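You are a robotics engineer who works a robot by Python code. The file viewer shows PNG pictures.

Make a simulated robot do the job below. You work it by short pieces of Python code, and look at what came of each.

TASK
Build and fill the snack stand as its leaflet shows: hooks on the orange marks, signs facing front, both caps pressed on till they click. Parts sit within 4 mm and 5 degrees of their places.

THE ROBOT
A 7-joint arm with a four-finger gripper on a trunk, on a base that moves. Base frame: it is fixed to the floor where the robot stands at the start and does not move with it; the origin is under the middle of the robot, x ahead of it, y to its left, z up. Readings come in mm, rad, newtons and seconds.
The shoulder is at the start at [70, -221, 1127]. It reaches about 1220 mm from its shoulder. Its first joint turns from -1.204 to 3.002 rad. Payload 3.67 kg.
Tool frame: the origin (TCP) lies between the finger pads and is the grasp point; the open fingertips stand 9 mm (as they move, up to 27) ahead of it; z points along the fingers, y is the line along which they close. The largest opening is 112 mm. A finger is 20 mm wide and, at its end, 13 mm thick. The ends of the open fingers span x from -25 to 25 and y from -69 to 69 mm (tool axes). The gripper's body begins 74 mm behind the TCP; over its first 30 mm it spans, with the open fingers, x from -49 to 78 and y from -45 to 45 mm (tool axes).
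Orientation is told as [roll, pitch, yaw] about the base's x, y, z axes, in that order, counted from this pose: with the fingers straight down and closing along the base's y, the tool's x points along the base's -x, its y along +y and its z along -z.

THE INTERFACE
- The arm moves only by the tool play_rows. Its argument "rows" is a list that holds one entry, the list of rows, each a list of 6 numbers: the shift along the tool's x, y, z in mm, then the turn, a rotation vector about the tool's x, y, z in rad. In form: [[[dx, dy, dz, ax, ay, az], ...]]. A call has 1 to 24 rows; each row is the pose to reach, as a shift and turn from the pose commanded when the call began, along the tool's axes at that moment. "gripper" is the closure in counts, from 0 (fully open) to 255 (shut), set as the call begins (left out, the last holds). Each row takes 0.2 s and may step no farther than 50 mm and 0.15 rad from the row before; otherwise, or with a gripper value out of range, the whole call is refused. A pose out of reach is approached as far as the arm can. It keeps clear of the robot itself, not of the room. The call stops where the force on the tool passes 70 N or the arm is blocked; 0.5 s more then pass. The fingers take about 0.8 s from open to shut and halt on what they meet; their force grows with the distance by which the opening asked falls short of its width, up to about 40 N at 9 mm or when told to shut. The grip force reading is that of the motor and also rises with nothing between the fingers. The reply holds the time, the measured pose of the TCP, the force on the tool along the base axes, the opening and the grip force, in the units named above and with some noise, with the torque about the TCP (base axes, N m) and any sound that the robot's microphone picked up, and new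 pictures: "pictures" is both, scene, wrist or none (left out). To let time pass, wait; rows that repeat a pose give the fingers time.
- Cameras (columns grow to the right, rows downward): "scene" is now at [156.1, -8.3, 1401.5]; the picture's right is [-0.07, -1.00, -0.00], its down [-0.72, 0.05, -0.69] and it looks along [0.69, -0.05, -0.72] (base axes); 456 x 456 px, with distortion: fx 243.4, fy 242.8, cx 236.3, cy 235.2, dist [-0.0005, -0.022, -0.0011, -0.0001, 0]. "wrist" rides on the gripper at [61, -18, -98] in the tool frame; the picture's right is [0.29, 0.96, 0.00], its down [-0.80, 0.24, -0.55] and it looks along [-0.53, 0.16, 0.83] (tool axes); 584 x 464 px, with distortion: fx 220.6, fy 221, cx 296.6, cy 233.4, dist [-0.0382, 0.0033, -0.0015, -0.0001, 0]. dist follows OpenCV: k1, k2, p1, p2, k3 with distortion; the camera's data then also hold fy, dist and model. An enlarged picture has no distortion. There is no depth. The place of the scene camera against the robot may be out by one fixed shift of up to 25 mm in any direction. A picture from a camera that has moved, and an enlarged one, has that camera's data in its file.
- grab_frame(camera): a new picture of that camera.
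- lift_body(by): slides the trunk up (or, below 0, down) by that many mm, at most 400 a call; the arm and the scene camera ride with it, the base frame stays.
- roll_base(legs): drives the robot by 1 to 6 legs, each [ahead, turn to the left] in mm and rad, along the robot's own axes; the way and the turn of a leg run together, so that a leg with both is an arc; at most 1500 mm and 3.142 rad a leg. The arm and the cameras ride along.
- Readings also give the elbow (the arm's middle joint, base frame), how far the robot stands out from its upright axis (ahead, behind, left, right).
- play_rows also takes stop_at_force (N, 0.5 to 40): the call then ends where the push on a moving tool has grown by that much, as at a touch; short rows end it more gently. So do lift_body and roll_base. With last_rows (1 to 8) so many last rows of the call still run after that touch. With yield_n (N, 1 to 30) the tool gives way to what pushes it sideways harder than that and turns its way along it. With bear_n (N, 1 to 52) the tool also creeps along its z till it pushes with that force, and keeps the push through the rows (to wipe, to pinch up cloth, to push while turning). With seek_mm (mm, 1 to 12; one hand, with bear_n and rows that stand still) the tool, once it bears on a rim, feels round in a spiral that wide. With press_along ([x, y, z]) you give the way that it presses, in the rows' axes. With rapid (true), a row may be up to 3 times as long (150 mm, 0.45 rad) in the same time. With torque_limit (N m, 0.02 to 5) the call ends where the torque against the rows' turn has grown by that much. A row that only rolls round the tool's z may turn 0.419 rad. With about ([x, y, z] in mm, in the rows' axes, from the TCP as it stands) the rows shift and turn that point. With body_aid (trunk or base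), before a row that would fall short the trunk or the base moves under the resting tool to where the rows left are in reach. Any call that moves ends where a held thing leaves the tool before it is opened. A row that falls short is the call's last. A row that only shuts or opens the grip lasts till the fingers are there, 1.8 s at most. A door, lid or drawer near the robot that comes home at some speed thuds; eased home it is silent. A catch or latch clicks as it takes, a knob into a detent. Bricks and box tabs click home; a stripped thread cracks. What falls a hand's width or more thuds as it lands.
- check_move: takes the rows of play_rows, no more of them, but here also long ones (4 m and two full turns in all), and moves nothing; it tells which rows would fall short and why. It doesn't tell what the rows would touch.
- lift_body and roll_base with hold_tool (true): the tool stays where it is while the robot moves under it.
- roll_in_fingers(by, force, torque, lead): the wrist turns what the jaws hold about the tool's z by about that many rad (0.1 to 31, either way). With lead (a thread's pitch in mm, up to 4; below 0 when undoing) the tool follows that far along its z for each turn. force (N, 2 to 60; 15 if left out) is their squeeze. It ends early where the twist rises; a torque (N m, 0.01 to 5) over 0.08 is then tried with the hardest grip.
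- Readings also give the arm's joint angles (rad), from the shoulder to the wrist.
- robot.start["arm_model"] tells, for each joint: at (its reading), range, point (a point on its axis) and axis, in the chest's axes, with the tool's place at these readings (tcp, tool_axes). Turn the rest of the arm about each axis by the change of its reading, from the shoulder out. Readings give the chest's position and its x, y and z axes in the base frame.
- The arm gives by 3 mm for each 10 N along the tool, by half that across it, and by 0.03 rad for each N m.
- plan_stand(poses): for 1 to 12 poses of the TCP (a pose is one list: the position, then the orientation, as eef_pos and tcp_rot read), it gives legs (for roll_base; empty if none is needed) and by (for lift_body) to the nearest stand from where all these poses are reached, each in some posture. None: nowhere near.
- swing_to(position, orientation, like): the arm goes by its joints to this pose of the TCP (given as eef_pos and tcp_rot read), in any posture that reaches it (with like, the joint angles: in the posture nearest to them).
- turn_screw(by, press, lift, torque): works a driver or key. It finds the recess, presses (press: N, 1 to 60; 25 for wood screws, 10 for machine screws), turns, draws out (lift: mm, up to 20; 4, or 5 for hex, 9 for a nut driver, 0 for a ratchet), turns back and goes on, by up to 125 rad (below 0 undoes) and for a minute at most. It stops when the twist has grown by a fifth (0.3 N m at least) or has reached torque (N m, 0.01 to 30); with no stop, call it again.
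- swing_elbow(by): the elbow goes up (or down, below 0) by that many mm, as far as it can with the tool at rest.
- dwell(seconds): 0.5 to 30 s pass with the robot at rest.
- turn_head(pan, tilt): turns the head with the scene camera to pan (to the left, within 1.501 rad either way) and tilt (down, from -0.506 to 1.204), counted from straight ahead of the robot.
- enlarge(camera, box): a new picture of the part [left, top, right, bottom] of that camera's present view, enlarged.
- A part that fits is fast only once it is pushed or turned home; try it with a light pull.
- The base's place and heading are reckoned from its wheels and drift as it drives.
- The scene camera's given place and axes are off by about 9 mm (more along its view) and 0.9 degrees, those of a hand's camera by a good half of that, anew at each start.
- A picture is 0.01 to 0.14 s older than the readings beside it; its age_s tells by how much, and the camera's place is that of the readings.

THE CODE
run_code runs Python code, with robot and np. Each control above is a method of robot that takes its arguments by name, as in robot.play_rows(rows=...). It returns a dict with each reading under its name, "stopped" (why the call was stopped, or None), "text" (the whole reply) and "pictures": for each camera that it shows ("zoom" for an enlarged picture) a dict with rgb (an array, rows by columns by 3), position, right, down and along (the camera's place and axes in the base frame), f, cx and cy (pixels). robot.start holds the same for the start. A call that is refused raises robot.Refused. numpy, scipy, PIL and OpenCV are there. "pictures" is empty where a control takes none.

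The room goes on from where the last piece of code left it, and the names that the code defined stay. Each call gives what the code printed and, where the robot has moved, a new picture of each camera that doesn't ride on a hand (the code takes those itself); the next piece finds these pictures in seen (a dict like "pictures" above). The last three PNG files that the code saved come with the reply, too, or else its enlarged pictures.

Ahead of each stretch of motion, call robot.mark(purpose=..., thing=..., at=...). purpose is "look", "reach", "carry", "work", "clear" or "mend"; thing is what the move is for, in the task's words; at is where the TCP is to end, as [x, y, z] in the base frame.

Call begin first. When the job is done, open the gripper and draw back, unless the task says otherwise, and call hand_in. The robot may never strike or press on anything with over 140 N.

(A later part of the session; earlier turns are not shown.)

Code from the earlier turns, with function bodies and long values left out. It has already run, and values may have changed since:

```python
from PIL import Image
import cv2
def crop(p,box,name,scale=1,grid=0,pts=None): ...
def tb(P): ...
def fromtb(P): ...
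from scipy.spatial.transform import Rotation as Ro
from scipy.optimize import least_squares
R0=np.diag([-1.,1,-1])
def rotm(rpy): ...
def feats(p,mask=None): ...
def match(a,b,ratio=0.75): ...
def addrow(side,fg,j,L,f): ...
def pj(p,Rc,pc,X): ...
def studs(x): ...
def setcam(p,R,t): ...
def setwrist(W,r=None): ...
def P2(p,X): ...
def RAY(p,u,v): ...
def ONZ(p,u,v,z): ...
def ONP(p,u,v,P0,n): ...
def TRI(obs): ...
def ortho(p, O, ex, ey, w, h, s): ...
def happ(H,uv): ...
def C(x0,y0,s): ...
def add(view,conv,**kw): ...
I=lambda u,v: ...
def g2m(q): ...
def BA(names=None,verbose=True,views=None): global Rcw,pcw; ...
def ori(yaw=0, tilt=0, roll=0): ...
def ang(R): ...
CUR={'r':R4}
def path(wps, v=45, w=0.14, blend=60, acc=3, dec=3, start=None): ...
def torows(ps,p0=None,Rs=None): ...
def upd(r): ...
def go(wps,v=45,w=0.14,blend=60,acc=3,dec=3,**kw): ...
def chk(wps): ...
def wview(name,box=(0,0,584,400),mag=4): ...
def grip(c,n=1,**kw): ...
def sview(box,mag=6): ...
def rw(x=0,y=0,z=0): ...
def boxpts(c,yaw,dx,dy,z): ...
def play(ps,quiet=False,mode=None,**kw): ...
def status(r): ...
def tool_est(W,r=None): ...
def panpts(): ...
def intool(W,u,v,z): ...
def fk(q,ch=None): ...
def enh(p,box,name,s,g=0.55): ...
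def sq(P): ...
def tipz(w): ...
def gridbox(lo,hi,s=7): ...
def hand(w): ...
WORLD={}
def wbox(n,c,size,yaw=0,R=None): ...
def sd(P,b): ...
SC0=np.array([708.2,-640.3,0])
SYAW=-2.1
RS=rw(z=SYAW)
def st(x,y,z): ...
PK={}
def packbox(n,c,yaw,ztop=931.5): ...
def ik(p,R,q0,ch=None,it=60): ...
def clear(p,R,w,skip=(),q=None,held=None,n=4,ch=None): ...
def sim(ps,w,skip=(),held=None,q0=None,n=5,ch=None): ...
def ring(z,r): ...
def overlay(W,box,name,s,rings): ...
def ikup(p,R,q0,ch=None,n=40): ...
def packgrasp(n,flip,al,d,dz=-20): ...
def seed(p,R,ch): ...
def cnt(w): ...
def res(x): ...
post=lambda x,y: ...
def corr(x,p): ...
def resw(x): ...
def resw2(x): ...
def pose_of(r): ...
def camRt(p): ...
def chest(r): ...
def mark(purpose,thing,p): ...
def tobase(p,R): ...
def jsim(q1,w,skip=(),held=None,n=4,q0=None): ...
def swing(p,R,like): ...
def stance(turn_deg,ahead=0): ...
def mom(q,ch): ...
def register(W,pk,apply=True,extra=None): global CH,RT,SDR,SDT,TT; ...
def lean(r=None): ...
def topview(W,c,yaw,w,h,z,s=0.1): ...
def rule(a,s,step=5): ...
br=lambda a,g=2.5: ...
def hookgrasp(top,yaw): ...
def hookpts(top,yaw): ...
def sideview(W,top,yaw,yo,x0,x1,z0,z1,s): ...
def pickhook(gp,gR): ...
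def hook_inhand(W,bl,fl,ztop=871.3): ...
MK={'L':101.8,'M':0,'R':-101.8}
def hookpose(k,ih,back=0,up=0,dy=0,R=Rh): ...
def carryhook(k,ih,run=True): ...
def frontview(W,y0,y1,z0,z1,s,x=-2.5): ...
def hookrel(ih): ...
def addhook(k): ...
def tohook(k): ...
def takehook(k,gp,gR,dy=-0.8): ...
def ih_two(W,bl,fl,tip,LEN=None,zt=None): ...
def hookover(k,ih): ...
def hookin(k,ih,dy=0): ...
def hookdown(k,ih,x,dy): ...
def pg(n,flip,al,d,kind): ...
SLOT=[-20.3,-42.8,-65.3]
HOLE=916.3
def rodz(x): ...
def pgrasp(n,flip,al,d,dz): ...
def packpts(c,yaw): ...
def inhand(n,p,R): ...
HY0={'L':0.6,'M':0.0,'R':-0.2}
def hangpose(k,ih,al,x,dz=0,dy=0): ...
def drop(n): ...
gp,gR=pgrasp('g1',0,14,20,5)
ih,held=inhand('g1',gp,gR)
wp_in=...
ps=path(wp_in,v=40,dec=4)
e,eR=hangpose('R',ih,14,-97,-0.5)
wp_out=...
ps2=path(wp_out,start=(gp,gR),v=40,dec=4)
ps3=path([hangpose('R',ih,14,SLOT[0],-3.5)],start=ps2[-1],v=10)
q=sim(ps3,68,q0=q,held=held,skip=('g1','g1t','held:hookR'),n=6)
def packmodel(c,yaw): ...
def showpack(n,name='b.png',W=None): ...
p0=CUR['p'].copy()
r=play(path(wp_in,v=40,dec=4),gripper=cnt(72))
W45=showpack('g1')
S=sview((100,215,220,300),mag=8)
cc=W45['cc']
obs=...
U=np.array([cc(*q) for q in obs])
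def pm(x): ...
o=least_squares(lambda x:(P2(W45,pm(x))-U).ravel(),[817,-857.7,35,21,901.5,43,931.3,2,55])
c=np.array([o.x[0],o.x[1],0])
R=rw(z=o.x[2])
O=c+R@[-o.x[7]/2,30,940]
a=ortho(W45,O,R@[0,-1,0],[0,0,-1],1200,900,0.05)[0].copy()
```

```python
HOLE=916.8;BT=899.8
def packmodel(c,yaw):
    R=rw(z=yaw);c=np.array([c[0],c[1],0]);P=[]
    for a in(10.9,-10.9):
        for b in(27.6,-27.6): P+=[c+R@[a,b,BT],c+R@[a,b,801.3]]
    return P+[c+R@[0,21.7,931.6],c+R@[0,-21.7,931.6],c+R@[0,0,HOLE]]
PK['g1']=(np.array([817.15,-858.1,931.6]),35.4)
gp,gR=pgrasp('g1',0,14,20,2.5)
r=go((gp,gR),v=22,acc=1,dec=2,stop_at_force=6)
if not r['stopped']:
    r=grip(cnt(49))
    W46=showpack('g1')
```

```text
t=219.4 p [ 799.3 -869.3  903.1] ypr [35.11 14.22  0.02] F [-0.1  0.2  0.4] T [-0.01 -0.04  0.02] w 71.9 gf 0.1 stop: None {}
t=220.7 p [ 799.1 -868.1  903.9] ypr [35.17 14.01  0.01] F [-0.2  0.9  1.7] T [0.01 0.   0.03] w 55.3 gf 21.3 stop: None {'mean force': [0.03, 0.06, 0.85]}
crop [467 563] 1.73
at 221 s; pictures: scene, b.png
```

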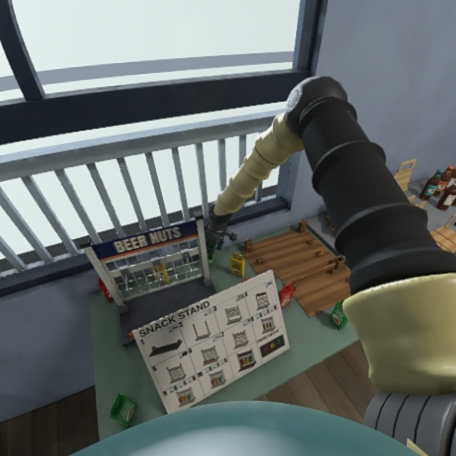

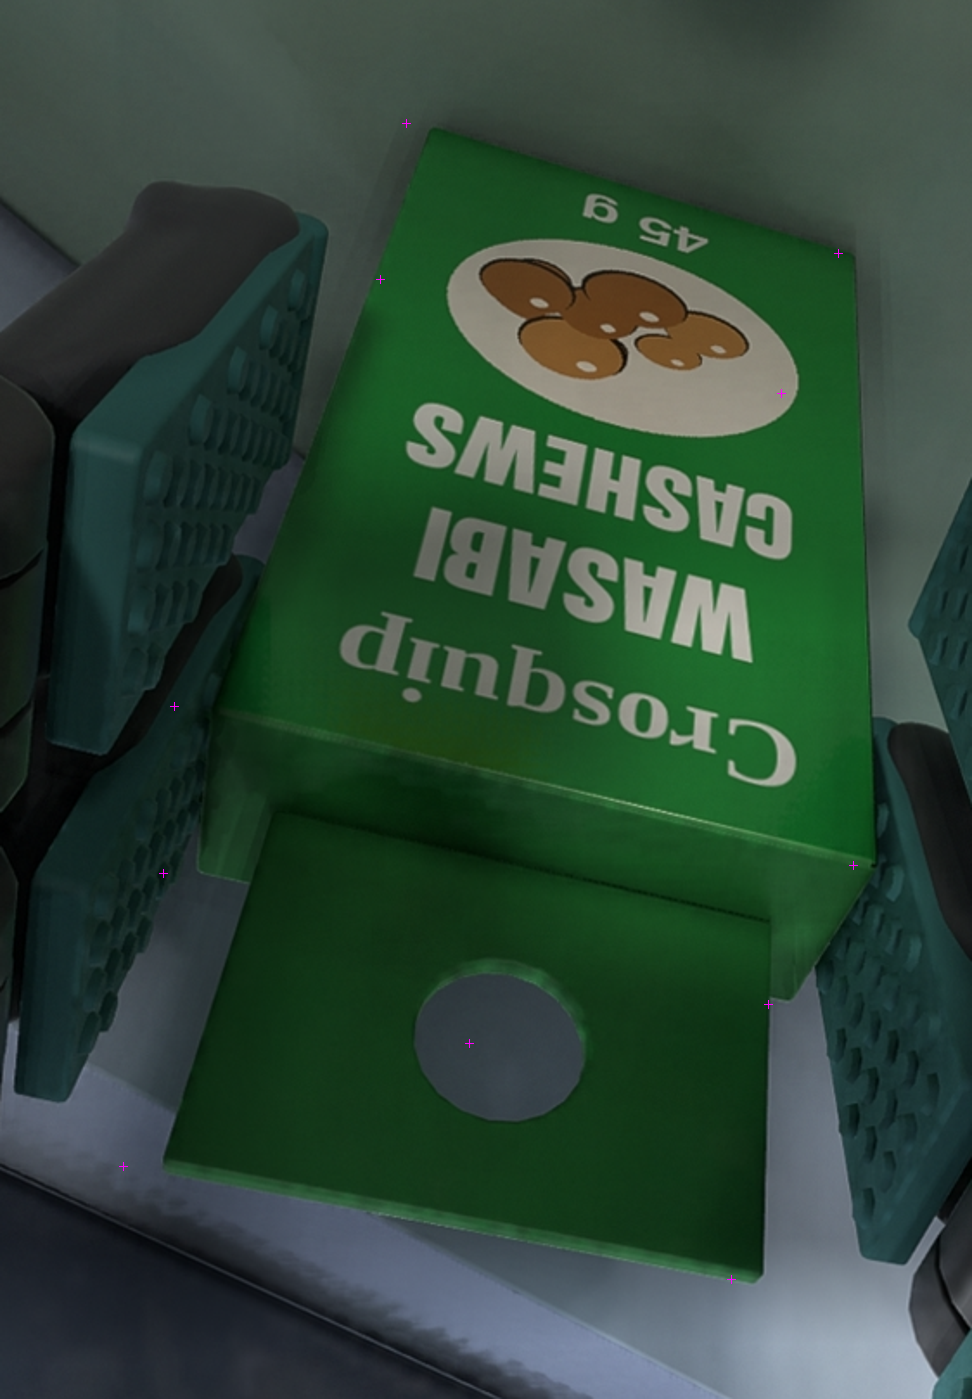

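```python
from scipy.ndimage import map_coordinates,gaussian_filter
HUE={'g':130,'y':48,'r':358}
def cmap(W,col):
    hsv=cv2.cvtColor(W['rgb'].astype(np.float32)/255,cv2.COLOR_RGB2HSV);dh=np.abs((hsv[...,0]-HUE[col]+180)%360-180)
    return gaussian_filter(np.clip((hsv[...,1]-0.3)/0.25,0,1)*np.clip((28-dh)/10,0,1),1.0)
def pedges():
    # packet frame: origin hole centre, x away from the camera, z up; (point, outward direction)
    E=[];zb=BT-HOLE;z0=801.3-HOLE;zt=931.6-HOLE
    for z in np.linspace(z0+5,zb-22,14):
        for s in(1,-1): E.append(([-10.9,s*27.6,z],[0,s,0]))
    for y in np.linspace(-24,24,12): E.append(([-10.9,y,z0],[0,0,-1]))
    for z in np.linspace(-1,zt-2,8):
        for s in(1,-1): E.append(([-0.8,s*21.7,z],[0,s,0]))
    for y in np.linspace(-19,19,12): E.append(([0.8,y,zt],[0,0,1]))
    for u in np.linspace(-0.2,np.pi+0.2,10): E.append(([-0.8,7*np.cos(u),7*np.sin(u)],[0,-np.cos(u),-np.sin(u)]))
    return np.array([e[0] for e in E]),np.array([e[1] for e in E],float)
PE,PN=pedges()
def fitpack(W,col,h,R,free,name='b.png',rads=(36,20,10,6,4),sel=None):
    M=cmap(W,col);x=np.zeros(6);PEs,PNs=(PE,PN) if sel is None else (PE[sel],PN[sel])
    def pose(x): return h+x[:3],Ro.from_rotvec(x[3:]*1e-2).as_matrix()@R
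    for rad in rads:
        hh,RR=pose(x);q=P2(W,hh+PEs@RR.T);q2=P2(W,hh+(PEs+PNs*0.5)@RR.T)
        tg=np.cross(PNs,[1,0,0]);q3=P2(W,hh+(PEs+tg*0.5)@RR.T);t=q3-q;t/=np.linalg.norm(t,axis=1)[:,None];n=np.c_[-t[:,1],t[:,0]];n*=np.sign((n*(q2-q)).sum(1))[:,None]
        s=np.arange(-rad,rad+.1,0.5);P=q[:,None]+n[:,None]*s[None,:,None]
        f=lambda o:map_coordinates(M,[P[...,1]+o*n[:,None,1],P[...,0]+o*n[:,None,0]],order=1,mode='nearest')
        g=(f(-1.5)-f(1.5))*(1-0.3*np.abs(s)/rad);j=g.argmax(1);ok=g.max(1)>0.25;tq=q+n*s[j][:,None]
        def res(y):
            hh,RR=pose(y);return np.r_[((P2(W,hh+PEs[ok]@RR.T)-tq[ok])*n[ok]).sum(1),y/np.array(free)]
        o=least_squares(res,x,loss='cauchy',f_scale=1.0 if rad<12 else 3);x=o.x
    hh,RR=pose(x);e=np.abs(o.fun[:-6]);q=P2(W,hh+PEs@RR.T)
    lo=np.maximum(q.min(0)-60,0).astype(int);hi=(q.max(0)+60).astype(int);s=round(min(1000/(hi[0]-lo[0]),1000/(hi[1]-lo[1]),2),2)
    if name: crop(W,(*lo,*hi),name,s,pts=q)
    print('fit: %d/%d pts, med %.2f px, >2px %d; shift'%(ok.sum(),len(ok),np.median(e),(e>2).sum()),x[:3].round(1),'ypr',ang(RR@R0).round(1));return hh,RR
def seepack(n,flip=0,W=None,name='b.png'):
    W=W or wview(None,(100,0,500,420));c,y=PK[n];h,R=fitpack(W,n[0],np.array([c[0],c[1],HOLE]),rw(z=y+180*flip),[5,5,0.3,0.05,0.05,6],name)
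    PK[n]=(np.array([h[0],h[1],931.6]),ang(R@R0)[0]-180*flip);print(n,PK[n]);return W
def heldpack(n,flip=0,W=None,name='b.png'):
    W=W or wview(None,(100,0,500,420));c,y=PK[n];h,R=fitpack(W,n[0],np.array([c[0],c[1],HOLE]),rw(z=y+180*flip),[5,5,1,2,2,5],name)
    ih=W['tR'].T@(h-W['tp']);Rih=W['tR'].T@R;print('in hand',ih.round(1),'tool ypr for upright',ang(RS@Rih.T).round(1));return ih,Rih
ih,Rih=heldpack('g1',W=W46)
```

```text
fit: 78/78 pts, med 0.52 px, >2px 1; shift [-0.5  2.7 -1.1] ypr [35.2 -0.5  0.1]
in hand [-23.8   0.2  -6.2] tool ypr for upright [-2.1 14.6 -0.1]
at 221 s; pictures: b.png
```

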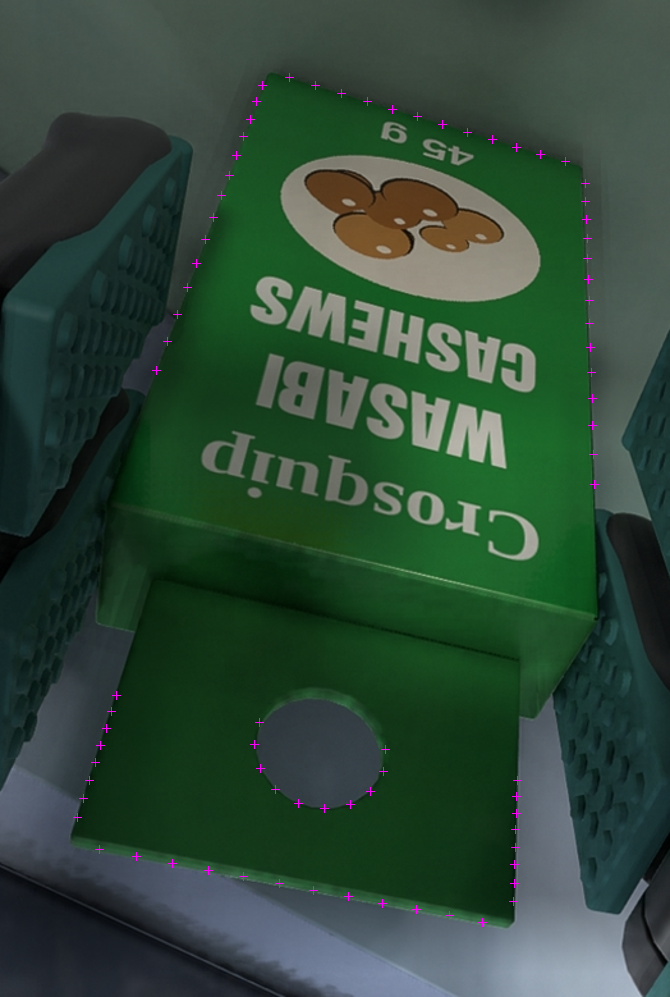

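```python
PB=np.vstack([gridbox([-10.9,-27.6,801.3-HOLE],[10.9,27.6,BT-HOLE],7),gridbox([-1,-21.7,BT-HOLE],[1,21.7,931.6-HOLE],7)])
def hang(k,x,dz=0,dy=0):
    R=RS@Rih.T;return st(x,MK[k]+HY0[k]+dy,rodz(x)+dz)-R@ih,R
def holerel(): return RS.T@(CUR['p']+CUR['R']@ih-SC0)
def heldpts(): return ih+PB@Rih.T
drop('g1')
p0,R0c=CUR['p'].copy(),CUR['R'].copy()
e,eR=hang('R',-103,0)
wp_out=[(p0+[-2,-2,60],R0c,30),(np.array([770,-918,1066.]),ori(28,14),60),(np.array([600,-905,1066.]),ori(5,14),70),(e+[-2,-45,30],eR,30),(e,eR)]
ps=path(wp_out,v=40,dec=4);q=sim(ps,55,held=heldpts(),skip=('held:table',),n=7)
```

```text
15 rows; ik err 0.2 q [ 2.28 -0.27  0.07  2.16 -0.34  0.15  0.64] [(7.3, 'held', 'hookR', 12), (10.6, 'finger', 'hookR', 12), (11.5, 'cam', 'leaflet', 14), (26.4, 'finger', 'wall', 0), (28.3, 'knuckle', 'hookR', 12), (30.8, 'held', 'y2t', 6), (32.0, 'held', 'wall', 0)]
at 221 s; pictures: none, as the robot has not moved
```

```python
def rodpts(k): return [st(x,MK[k]+HY0[k],rodz(x)) for x in(-84,-71,-40,-5.6)]
def lookhole(k,name='b.png'):
    W=wview(None,(130,150,430,420));hc=CUR['p']+CUR['R']@ih
    q=P2(W,rodpts(k)+[hc]+[st(s*5.6+0.7,MK[k]+HY0[k]+t*13,1035.7) for s in(1,-1) for t in(1,-1)])
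    crop(W,(180,180,1000,1080),name,1.5,pts=q);W['cc']=C(180,180,1.5);print('hole',holerel().round(1));return W
mark('carry','green packet, row 1',hang('R',SLOT[0],-4)[0])
r=play(ps);print(r['joint angles'])
W47=lookhole('R')
```

```text
t=224.1 p [ 580.  -735.3 1001.7] ypr [-1.82 14.48 -0.11] F [-0.1  0.1 -0.7] T [-0.04  0.03 -0.03] w 55.3 gf 20.5 stop: None {}
[2.281, -0.274, 0.068, 2.152, -0.347, 0.145, 0.648]
hole [-103.1  -99.3 1013.7]
at 224 s; pictures: scene, b.png
```

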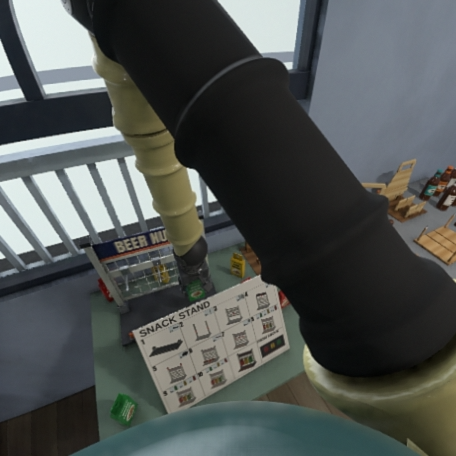

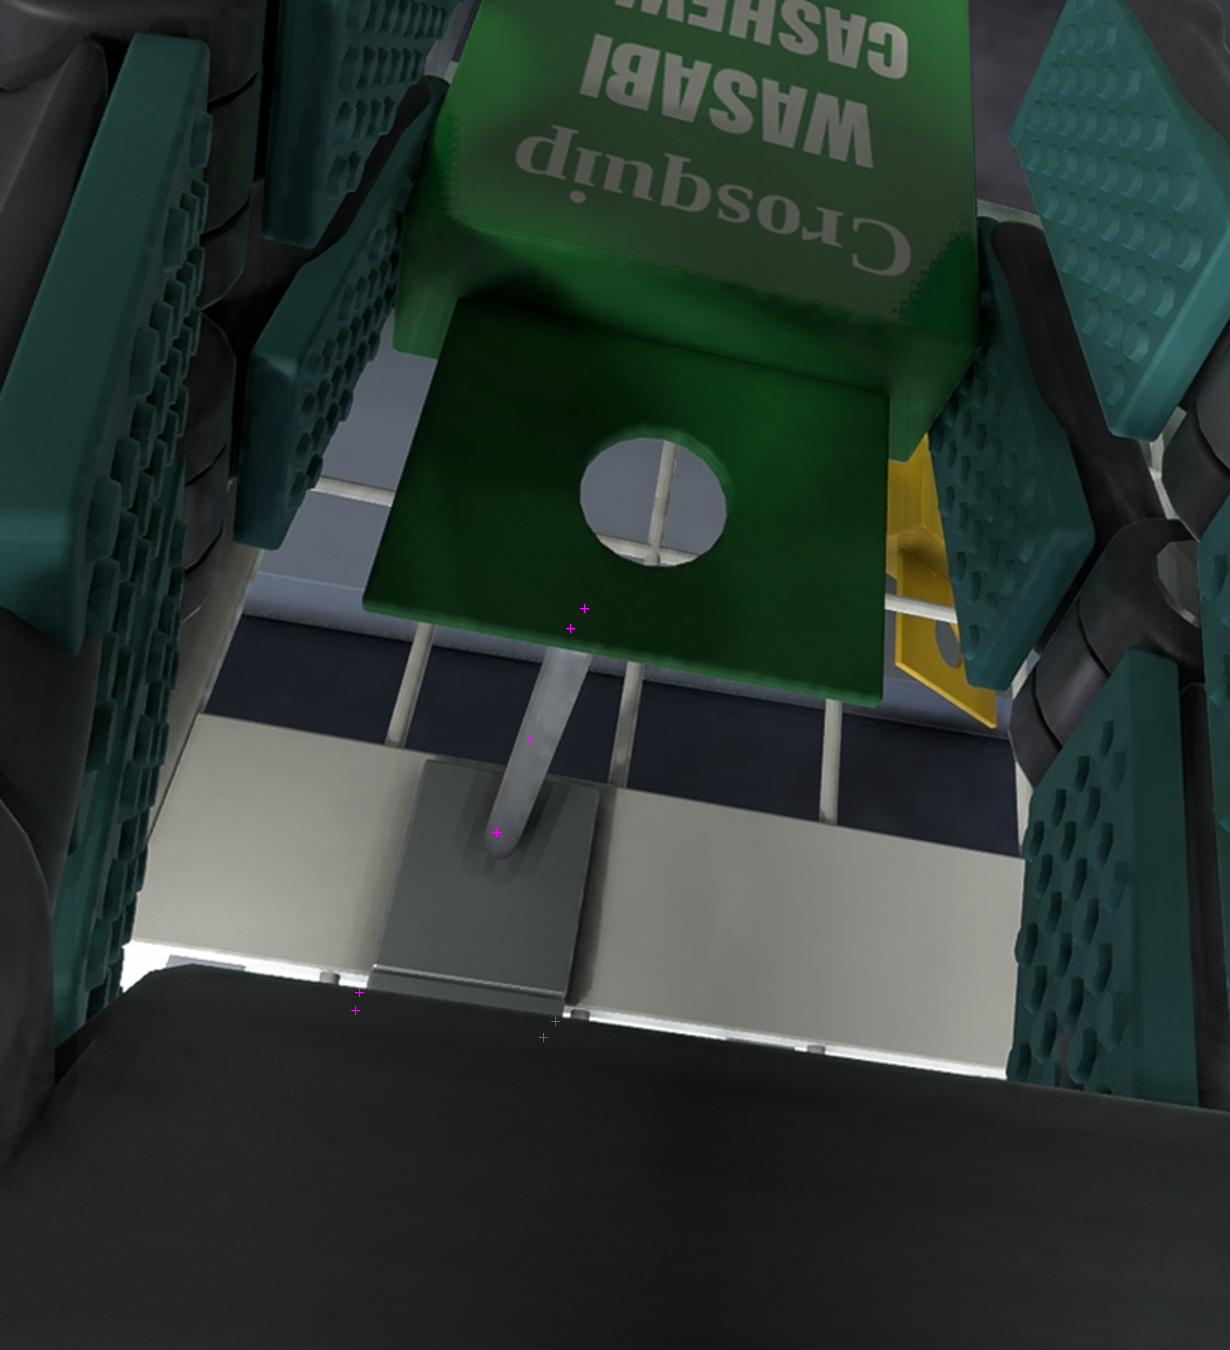

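```python
HY0['R']=0.4
r=go([(*hang('R',-90,-0.3),4),(*hang('R',-84,-0.3),4),hang('R',-74,0)],v=5,acc=1,dec=1,stop_at_force=3)
W48=lookhole('R')
S=sview((170,255,220,305),mag=9);crop(S,(0,0,S['rgb'].shape[1],S['rgb'].shape[0]),'a.png',2)
```

```text
t=225.9 p [ 609.1 -739.1 1002.9] ypr [-2.34 14.47 -0.08] F [-0.1 -0.9 -0.5] T [0.01 0.02 0.01] w 55.3 gf 21.3 stop: None {}
hole [ -73.9 -102.2 1014.9]
at 226 s; pictures: scene, b.png, a.png
```

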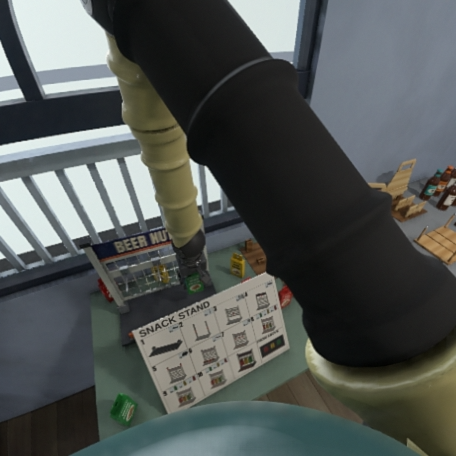

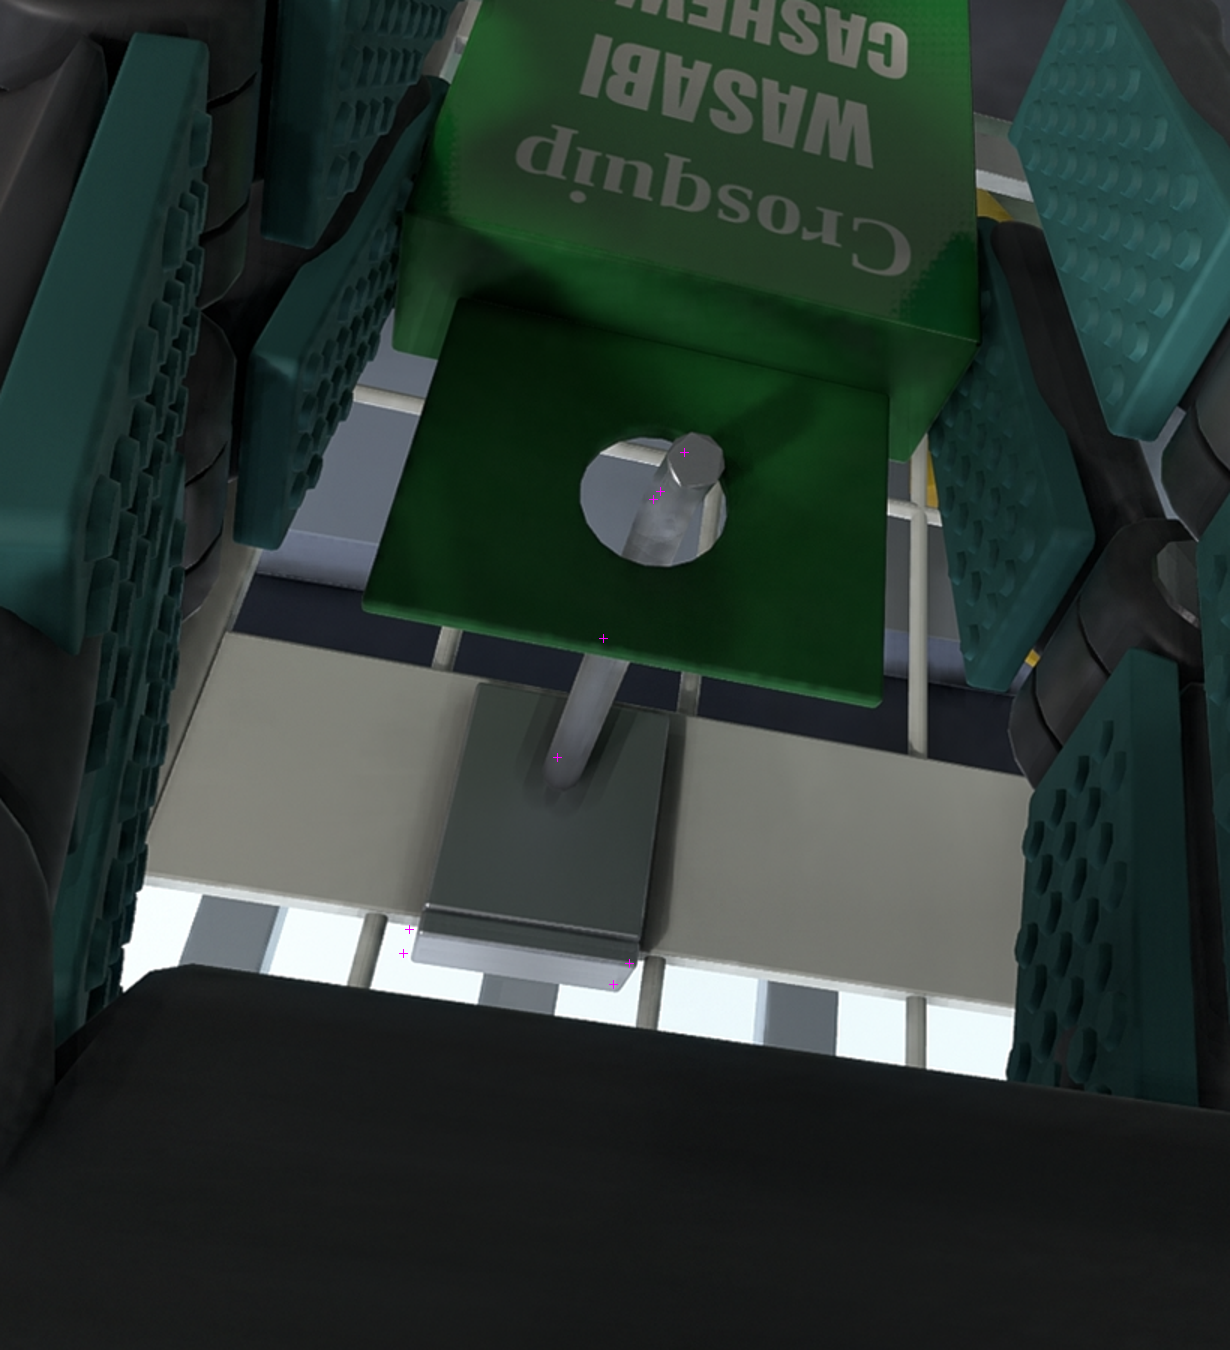

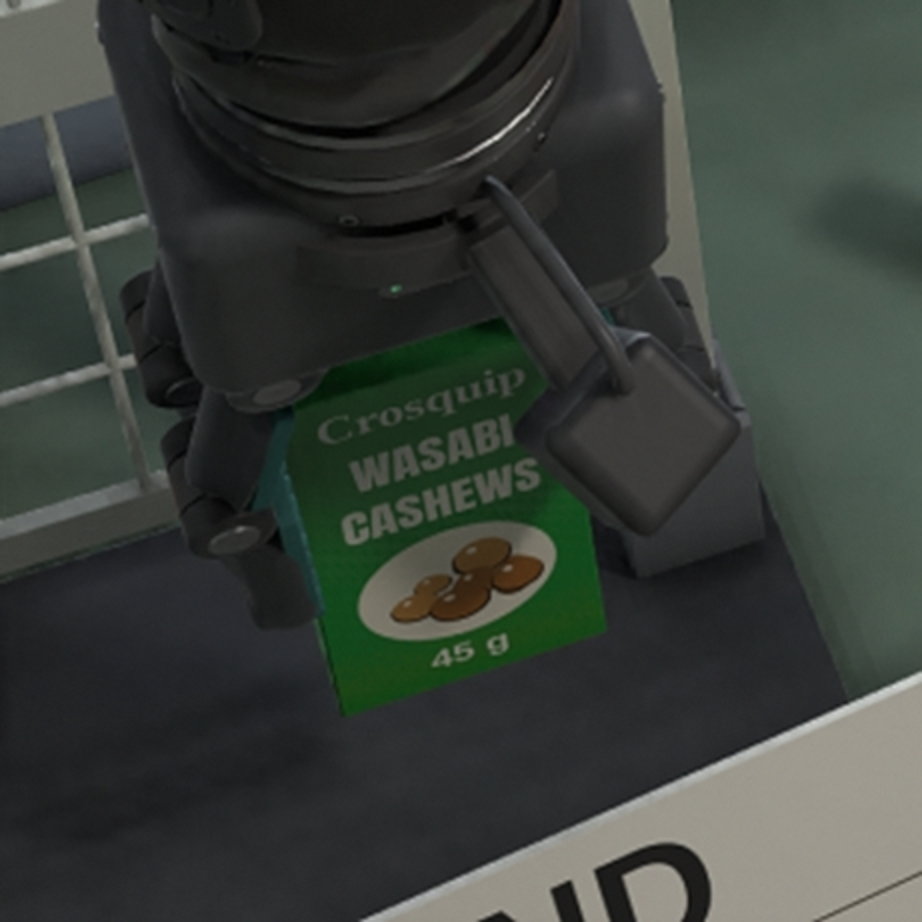

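```python
HY0['R']=1.0;DX=0.5
r=go([(*hang('R',SLOT[0]+DX-8,0),6),hang('R',SLOT[0]+DX,-3.8)],v=5,acc=1,dec=2,stop_at_force=3)
W49=lookhole('R')
if not r['stopped']:
    mark('clear','green packet, row 1',CUR['p']+[-25,0,70]);r=grip(cnt(64));W50=wview(None,(100,0,500,420))
    def hanging(W,k,i,col,name='a.png',sel=None):
        h,R=fitpack(W,col,st(SLOT[i]+DX,MK[k]+HY0[k],rodz(SLOT[i])-4.6),RS,[5,2,1,3,3,6],name,sel=sel);print('hangs at',(RS.T@(h-SC0)).round(1),'rel ypr',ang(RS.T@R@R0).round(1));return h,R
    hanging(W50,'R',0,'g')
```

```text
t=228.8 p [ 662.  -740.4  998.3] ypr [-1.79 14.81 -0.34] F [ 0.1  0.5 -0.4] T [-0.    0.03  0.04] w 55.3 gf 21.1 stop: None {}
hole [ -21.  -101.4 1010.3]
t=229.6 p [ 662.4 -740.7  997.9] ypr [-1.79 14.8  -0.33] F [-0.1  0.4 -0.7] T [-0.02  0.04  0.  ] w 63.8 gf 0.1 stop: None {'mean force': [-0.17, -0.03, -0.19]}
fit: 74/78 pts, med 0.03 px, >2px 3; shift [-2.7 -0.6  2. ] ypr [-2.   0.6  0.6]
hangs at [ -22.5 -101.5 1010.7] rel ypr [0.1 0.6 0.6]
at 230 s; pictures: scene, b.png, a.png
```

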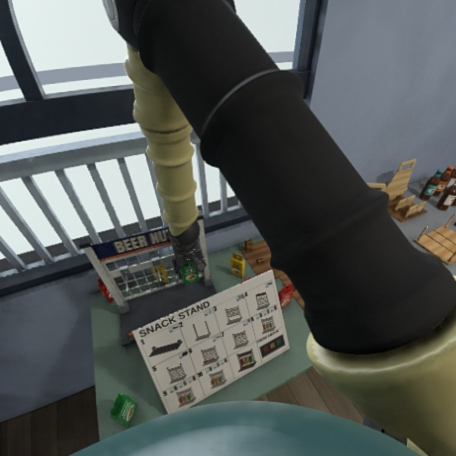

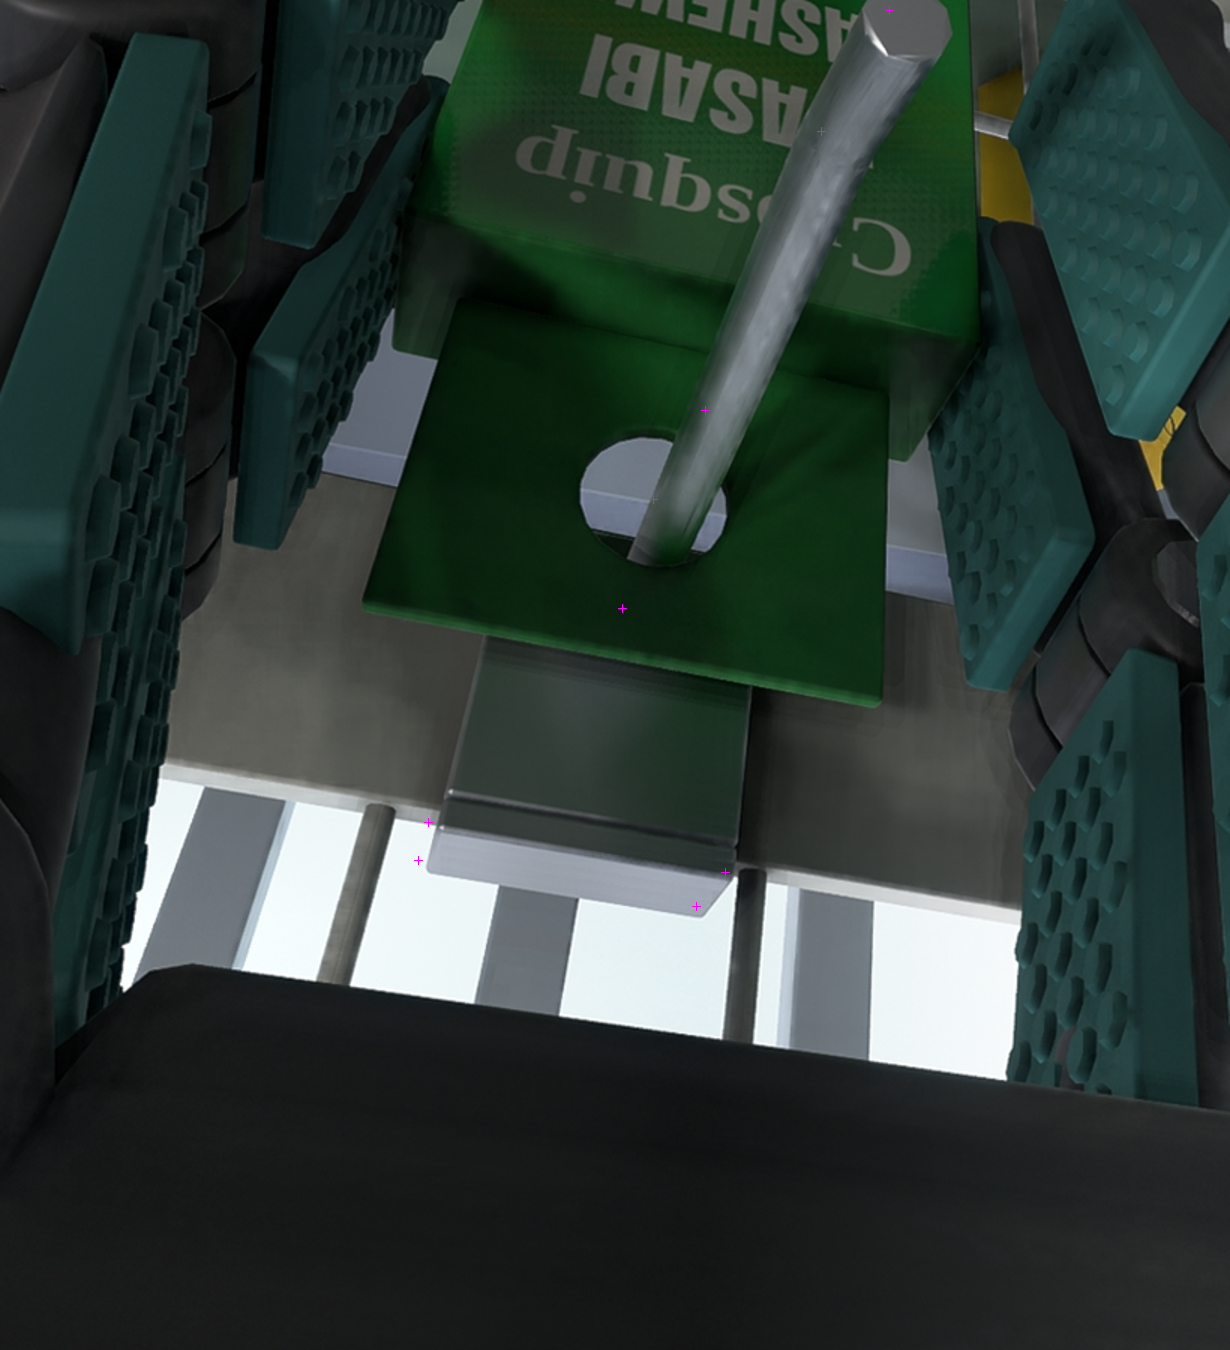

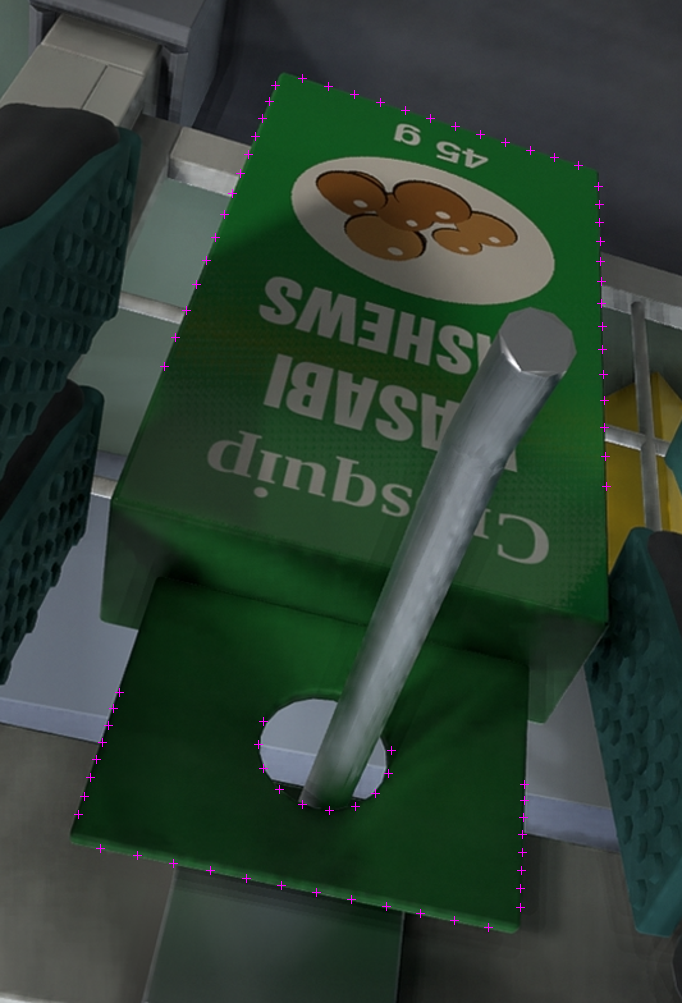

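```python
def addhung(k,i):
    c=st(SLOT[i],MK[k],0);wbox('p%s%d'%(k,i),[c[0],c[1],942.5],[22,55,98.5],SYAW);wbox('p%s%dt'%(k,i),[c[0],c[1],1007.5],[2,43.5,32],SYAW)
addhung('R',0)
gp,gR=pgrasp('y2',0,14,20,2.5)
p0,R0c=CUR['p'].copy(),CUR['R'].copy()
wp_in=[(p0+[-14,0,45],R0c,20),(p0+[-45,-15,78],R0c,25),(np.array([620,-880,1055.]),ori(-30,14),60),(gp+[-5,5,95],gR,25),(gp+[0,0,62],gR)]
ps=path(wp_in,v=40,dec=4);q=sim(ps,64,n=6)
q=sim(path([(gp,gR)],start=ps[-1],v=15),72,q0=q,n=4,skip=('y2','y2t'))
```

```text
12 rows; ik err 0.1 q [ 2.11 -0.09 -0.16  1.83 -0.04 -0.13  0.95] [(4.1, 'finger', 'pR0', 0), (8.2, 'finger', 'postR', 0), (9.5, 'finger', 'pR0t', 1), (12.5, 'finger', 'grid', 0), (13.3, 'knuckle', 'postR', 0), (16.4, 'knuckle', 'pR0t', 0)]
7 rows; ik err 0.1 q [ 2.   -0.09 -0.17  1.78 -0.03 -0.08  0.97] [(24.8, 'forearm', 'capR', 6), (28.2, 'body', 'capR', 0), (29.1, 'forearm', 'postR', 6), (32.2, 'body', 'postR', 0)]
at 230 s; pictures: none, as the robot has not moved
```

```python
mark('reach','yellow packet, row 1',gp)
r=play(ps);print(r['joint angles'])
W51=seepack('y2')
S=sview((100,215,230,320),mag=8);crop(S,(0,0,S['rgb'].shape[1],S['rgb'].shape[0]),'a.png',1.2)
```

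```text
t=232.4 p [ 689.5 -925.4  965.1] ypr [-51.95  14.18   0.2 ] F [ 0.3  0.3 -0.6] T [-0.01  0.03  0.01] w 63.8 gf 0.1 stop: None {}
[2.11, -0.096, -0.164, 1.838, -0.003, -0.126, 0.918]
fit: 65/78 pts, med 0.05 px, >2px 5; shift [-0.6 -0.   0.1] ypr [-51.9  -0.    0. ]
y2 (array([ 701.304, -942.268,  931.6  ]), np.float64(-51.928790082143486))
at 232 s; pictures: scene, b.png, a.png
```

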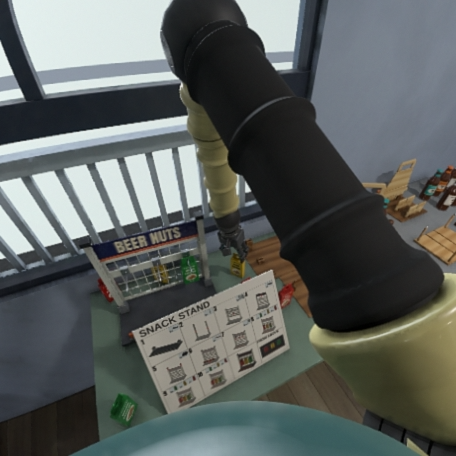

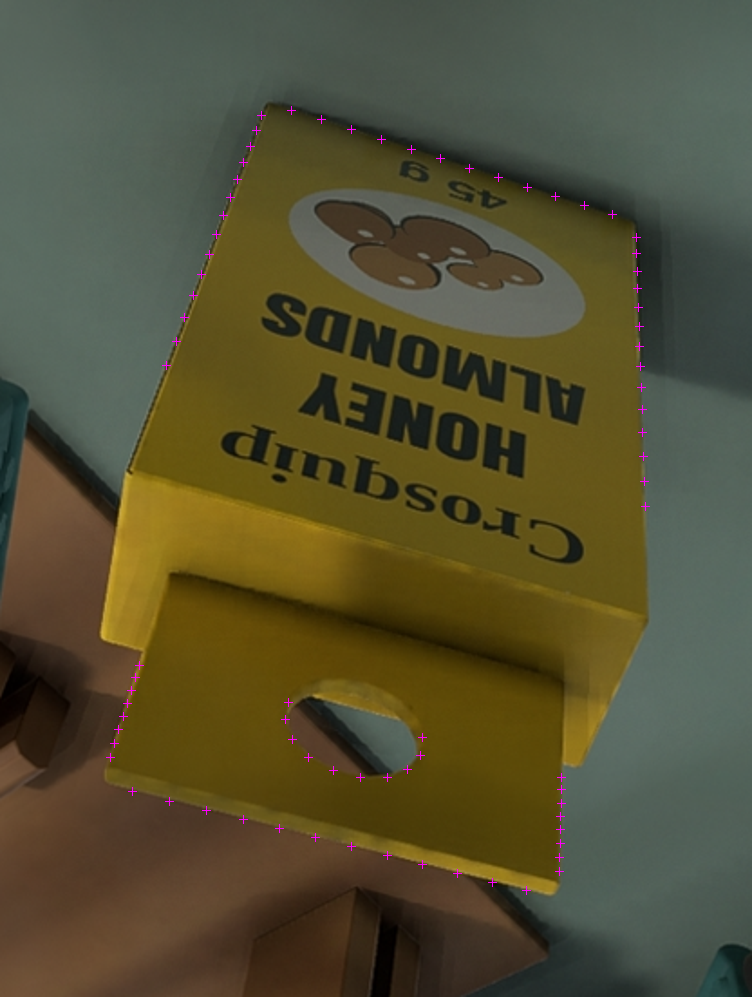

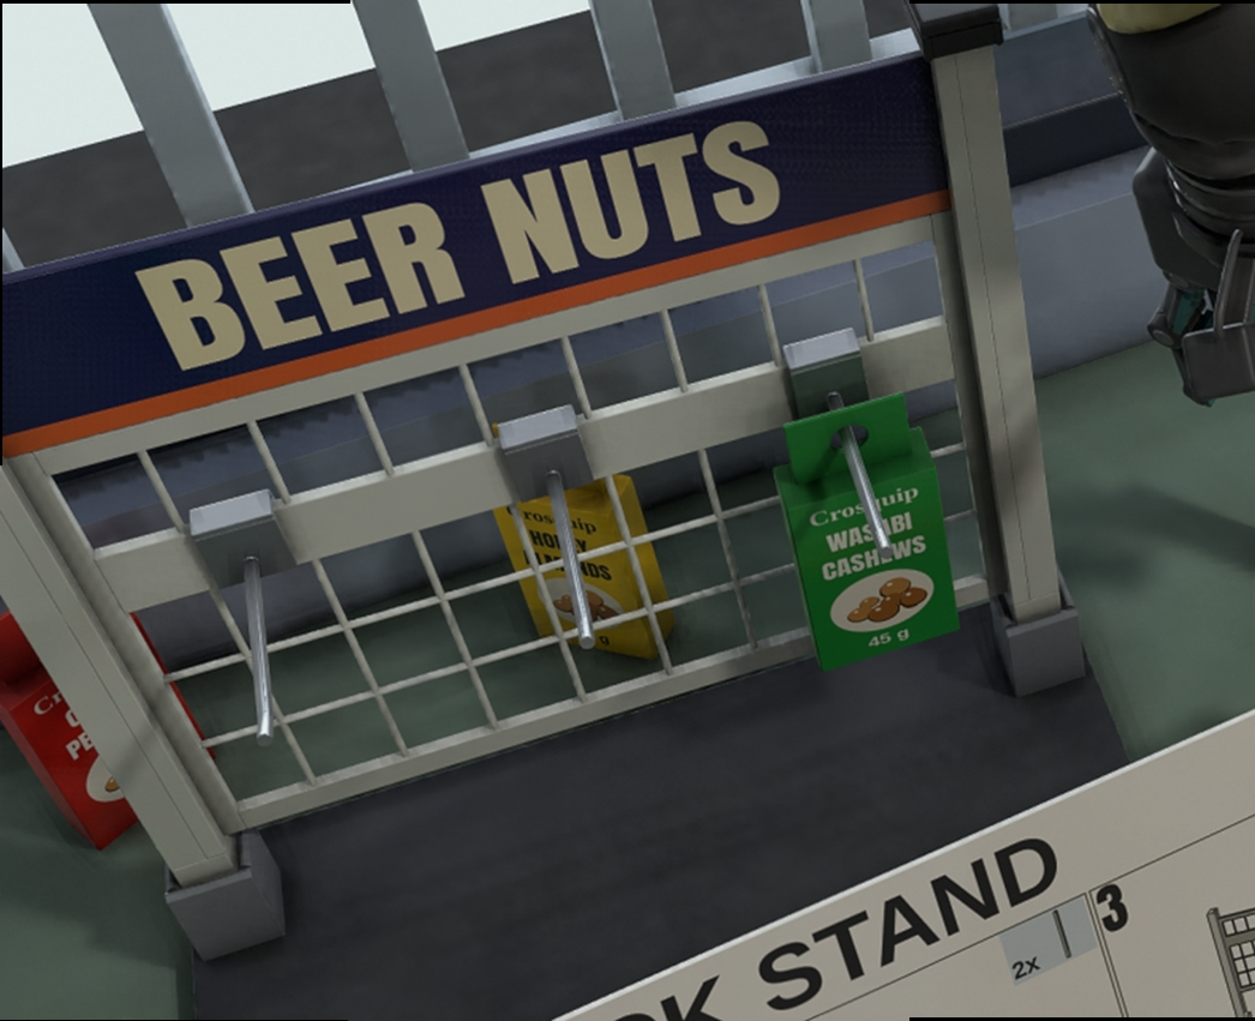

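```python
def takepack(n,gp,gR,w=49,wopen=72,flip=0,pre=()):
    global ih,Rih
    r=go(list(pre)+[(gp,gR)],v=22,acc=1,dec=2,gripper=cnt(wopen))
    if r['stopped']: return False
    r=grip(cnt(w));ih,Rih=heldpack(n,flip);drop(n);return True
gp,gR=pgrasp('y2',0,14,20,2.5)
takepack('y2',gp,gR)
p0,R0c=CUR['p'].copy(),CUR['R'].copy()
def viahang(k): 
    e,eR=hang(k,-103,0);return [(e+[-2,-45,32],eR,30),(e,eR)]
wp_out=[(p0+[0,0,70],R0c,40),(np.array([600,-885,1070.]),ori(-20,14),60),(np.array([575,-770,1060.]),ori(-4,14),50)]+viahang('M')
ps=path(wp_out,v=40,dec=4);q=sim(ps,55,held=heldpts(),skip=('held:table',),n=7)
```

```text
t=233.7 p [ 688.2 -926.6  904.5] ypr [-51.97  13.65  -0.03] F [-0.5  0.6  0. ] T [-0.    0.01  0.01] w 71.9 gf 0.0 stop: None {}
t=234.2 p [ 688.3 -926.8  904.4] ypr [-51.97  13.65  -0.01] F [0.4 0.7 0.6] T [ 0.02 -0.05  0.03] w 55.3 gf 20.8 stop: None {'mean force': [-0.25, 0.09, 0.14]}
fit: 65/78 pts, med 0.52 px, >2px 6; shift [ 1.1 -1.9 -1.3] ypr [-52.1  -0.7  -0.1]
in hand [-24.3   0.4  -5.5] tool ypr for upright [-2.  14.4  0.1]
15 rows; ik err 5.3 q [ 2.31 -0.39  0.19  2.08 -0.17  0.06  0.65] [(7.3, 'held', 'hookM', 12), (7.6, 'held', 'hookR', 9), (11.4, 'finger', 'hookM', 11), (15.0, 'finger', 'hookR', 11), (19.2, 'cam', 'leaflet', 14), (26.6, 'forearm', 'capR', 0), (29.9, 'knuckle', 'hookM', 12)]
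at 234 s; pictures: scene, b.png
```

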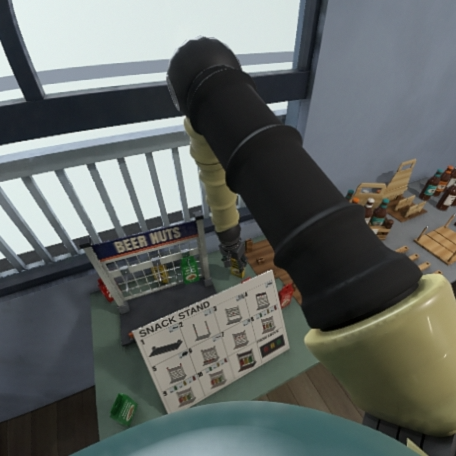

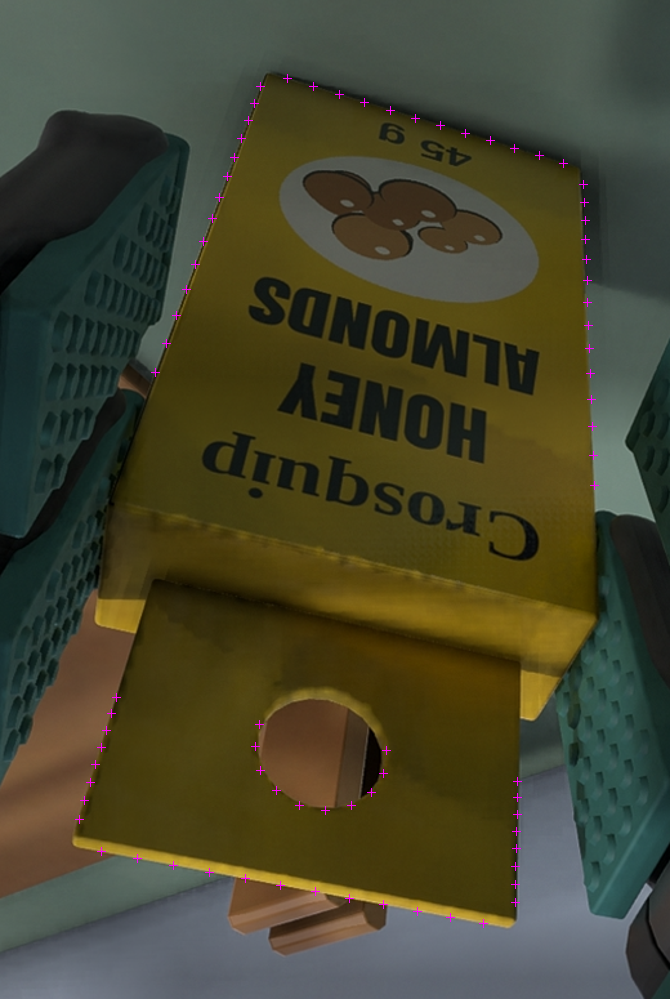

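```python
S=sview((172,238,212,290),mag=11);crop(S,(0,0,S['rgb'].shape[1],S['rgb'].shape[0]),'a.png',2.4);print(S['rgb'].shape)
enh(S,(0,0,S['rgb'].shape[1],S['rgb'].shape[0]),'a.png',2.4,0.8)
```

```text
(574, 453, 3)
at 234 s; pictures: a.png
```

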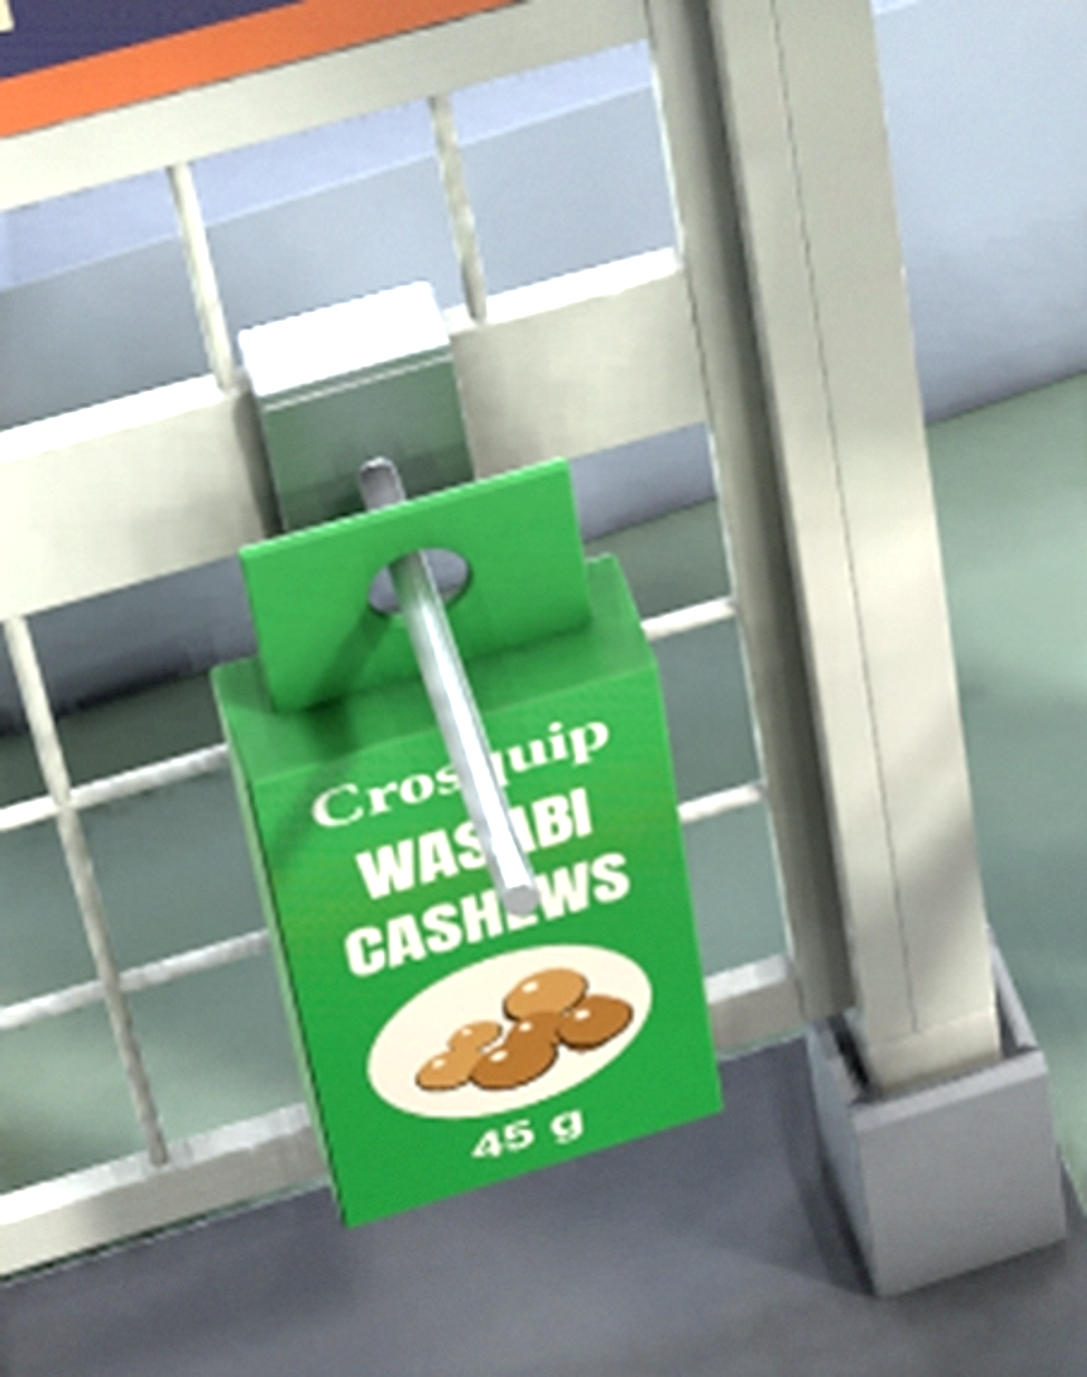

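```python
cc=C(0,0,2.4);rel=lambda P:(RS.T@(P-SC0)).round(1)
a=ONZ(S,*cc(376,459),1016.05);b=ONZ(S,*cc(409,551),1015.7);t=ONZ(S,*cc(519,899),1015.9)
bk=(ONZ(S,*cc(239,330),1035.7)+ONZ(S,*cc(428,281),1035.7))/2;tl=ONZ(S,*cc(239,550),1023.5);tr=ONZ(S,*cc(567,458),1023.5)
print(rel(a),rel(b),rel(t),rel(bk),rel(tl),rel(tr));o=rel(bk)[0]-5.6
print('rod root',rel(a)[0]-o,'tab front',rel(b)[0]-o,'tab top',(rel(tl)[0]+rel(tr)[0])/2-o,'tip',rel(t)[0]-o)
print(rel(ONZ(S,*cc(344,1227),893.2))-[o,0,0],rel(ONZ(S,*cc(723,1107),893.2))-[o,0,0])
```

```text
[  -1.6  -99.5 1016. ] [ -19.   -99.7 1015.7] [ -81.3  -98.6 1015.9] [   8.9  -99.2 1035.7] [ -17.7  -78.6 1023.5] [ -18.  -122.4 1023.5]
rod root -4.9 tab front -22.3 tab top -21.150000000000002 tip -84.6
[-32.  -70.7 893.2] [ -32.  -126.5  893.2]
at 234 s; pictures: none, as the robot has not moved
```

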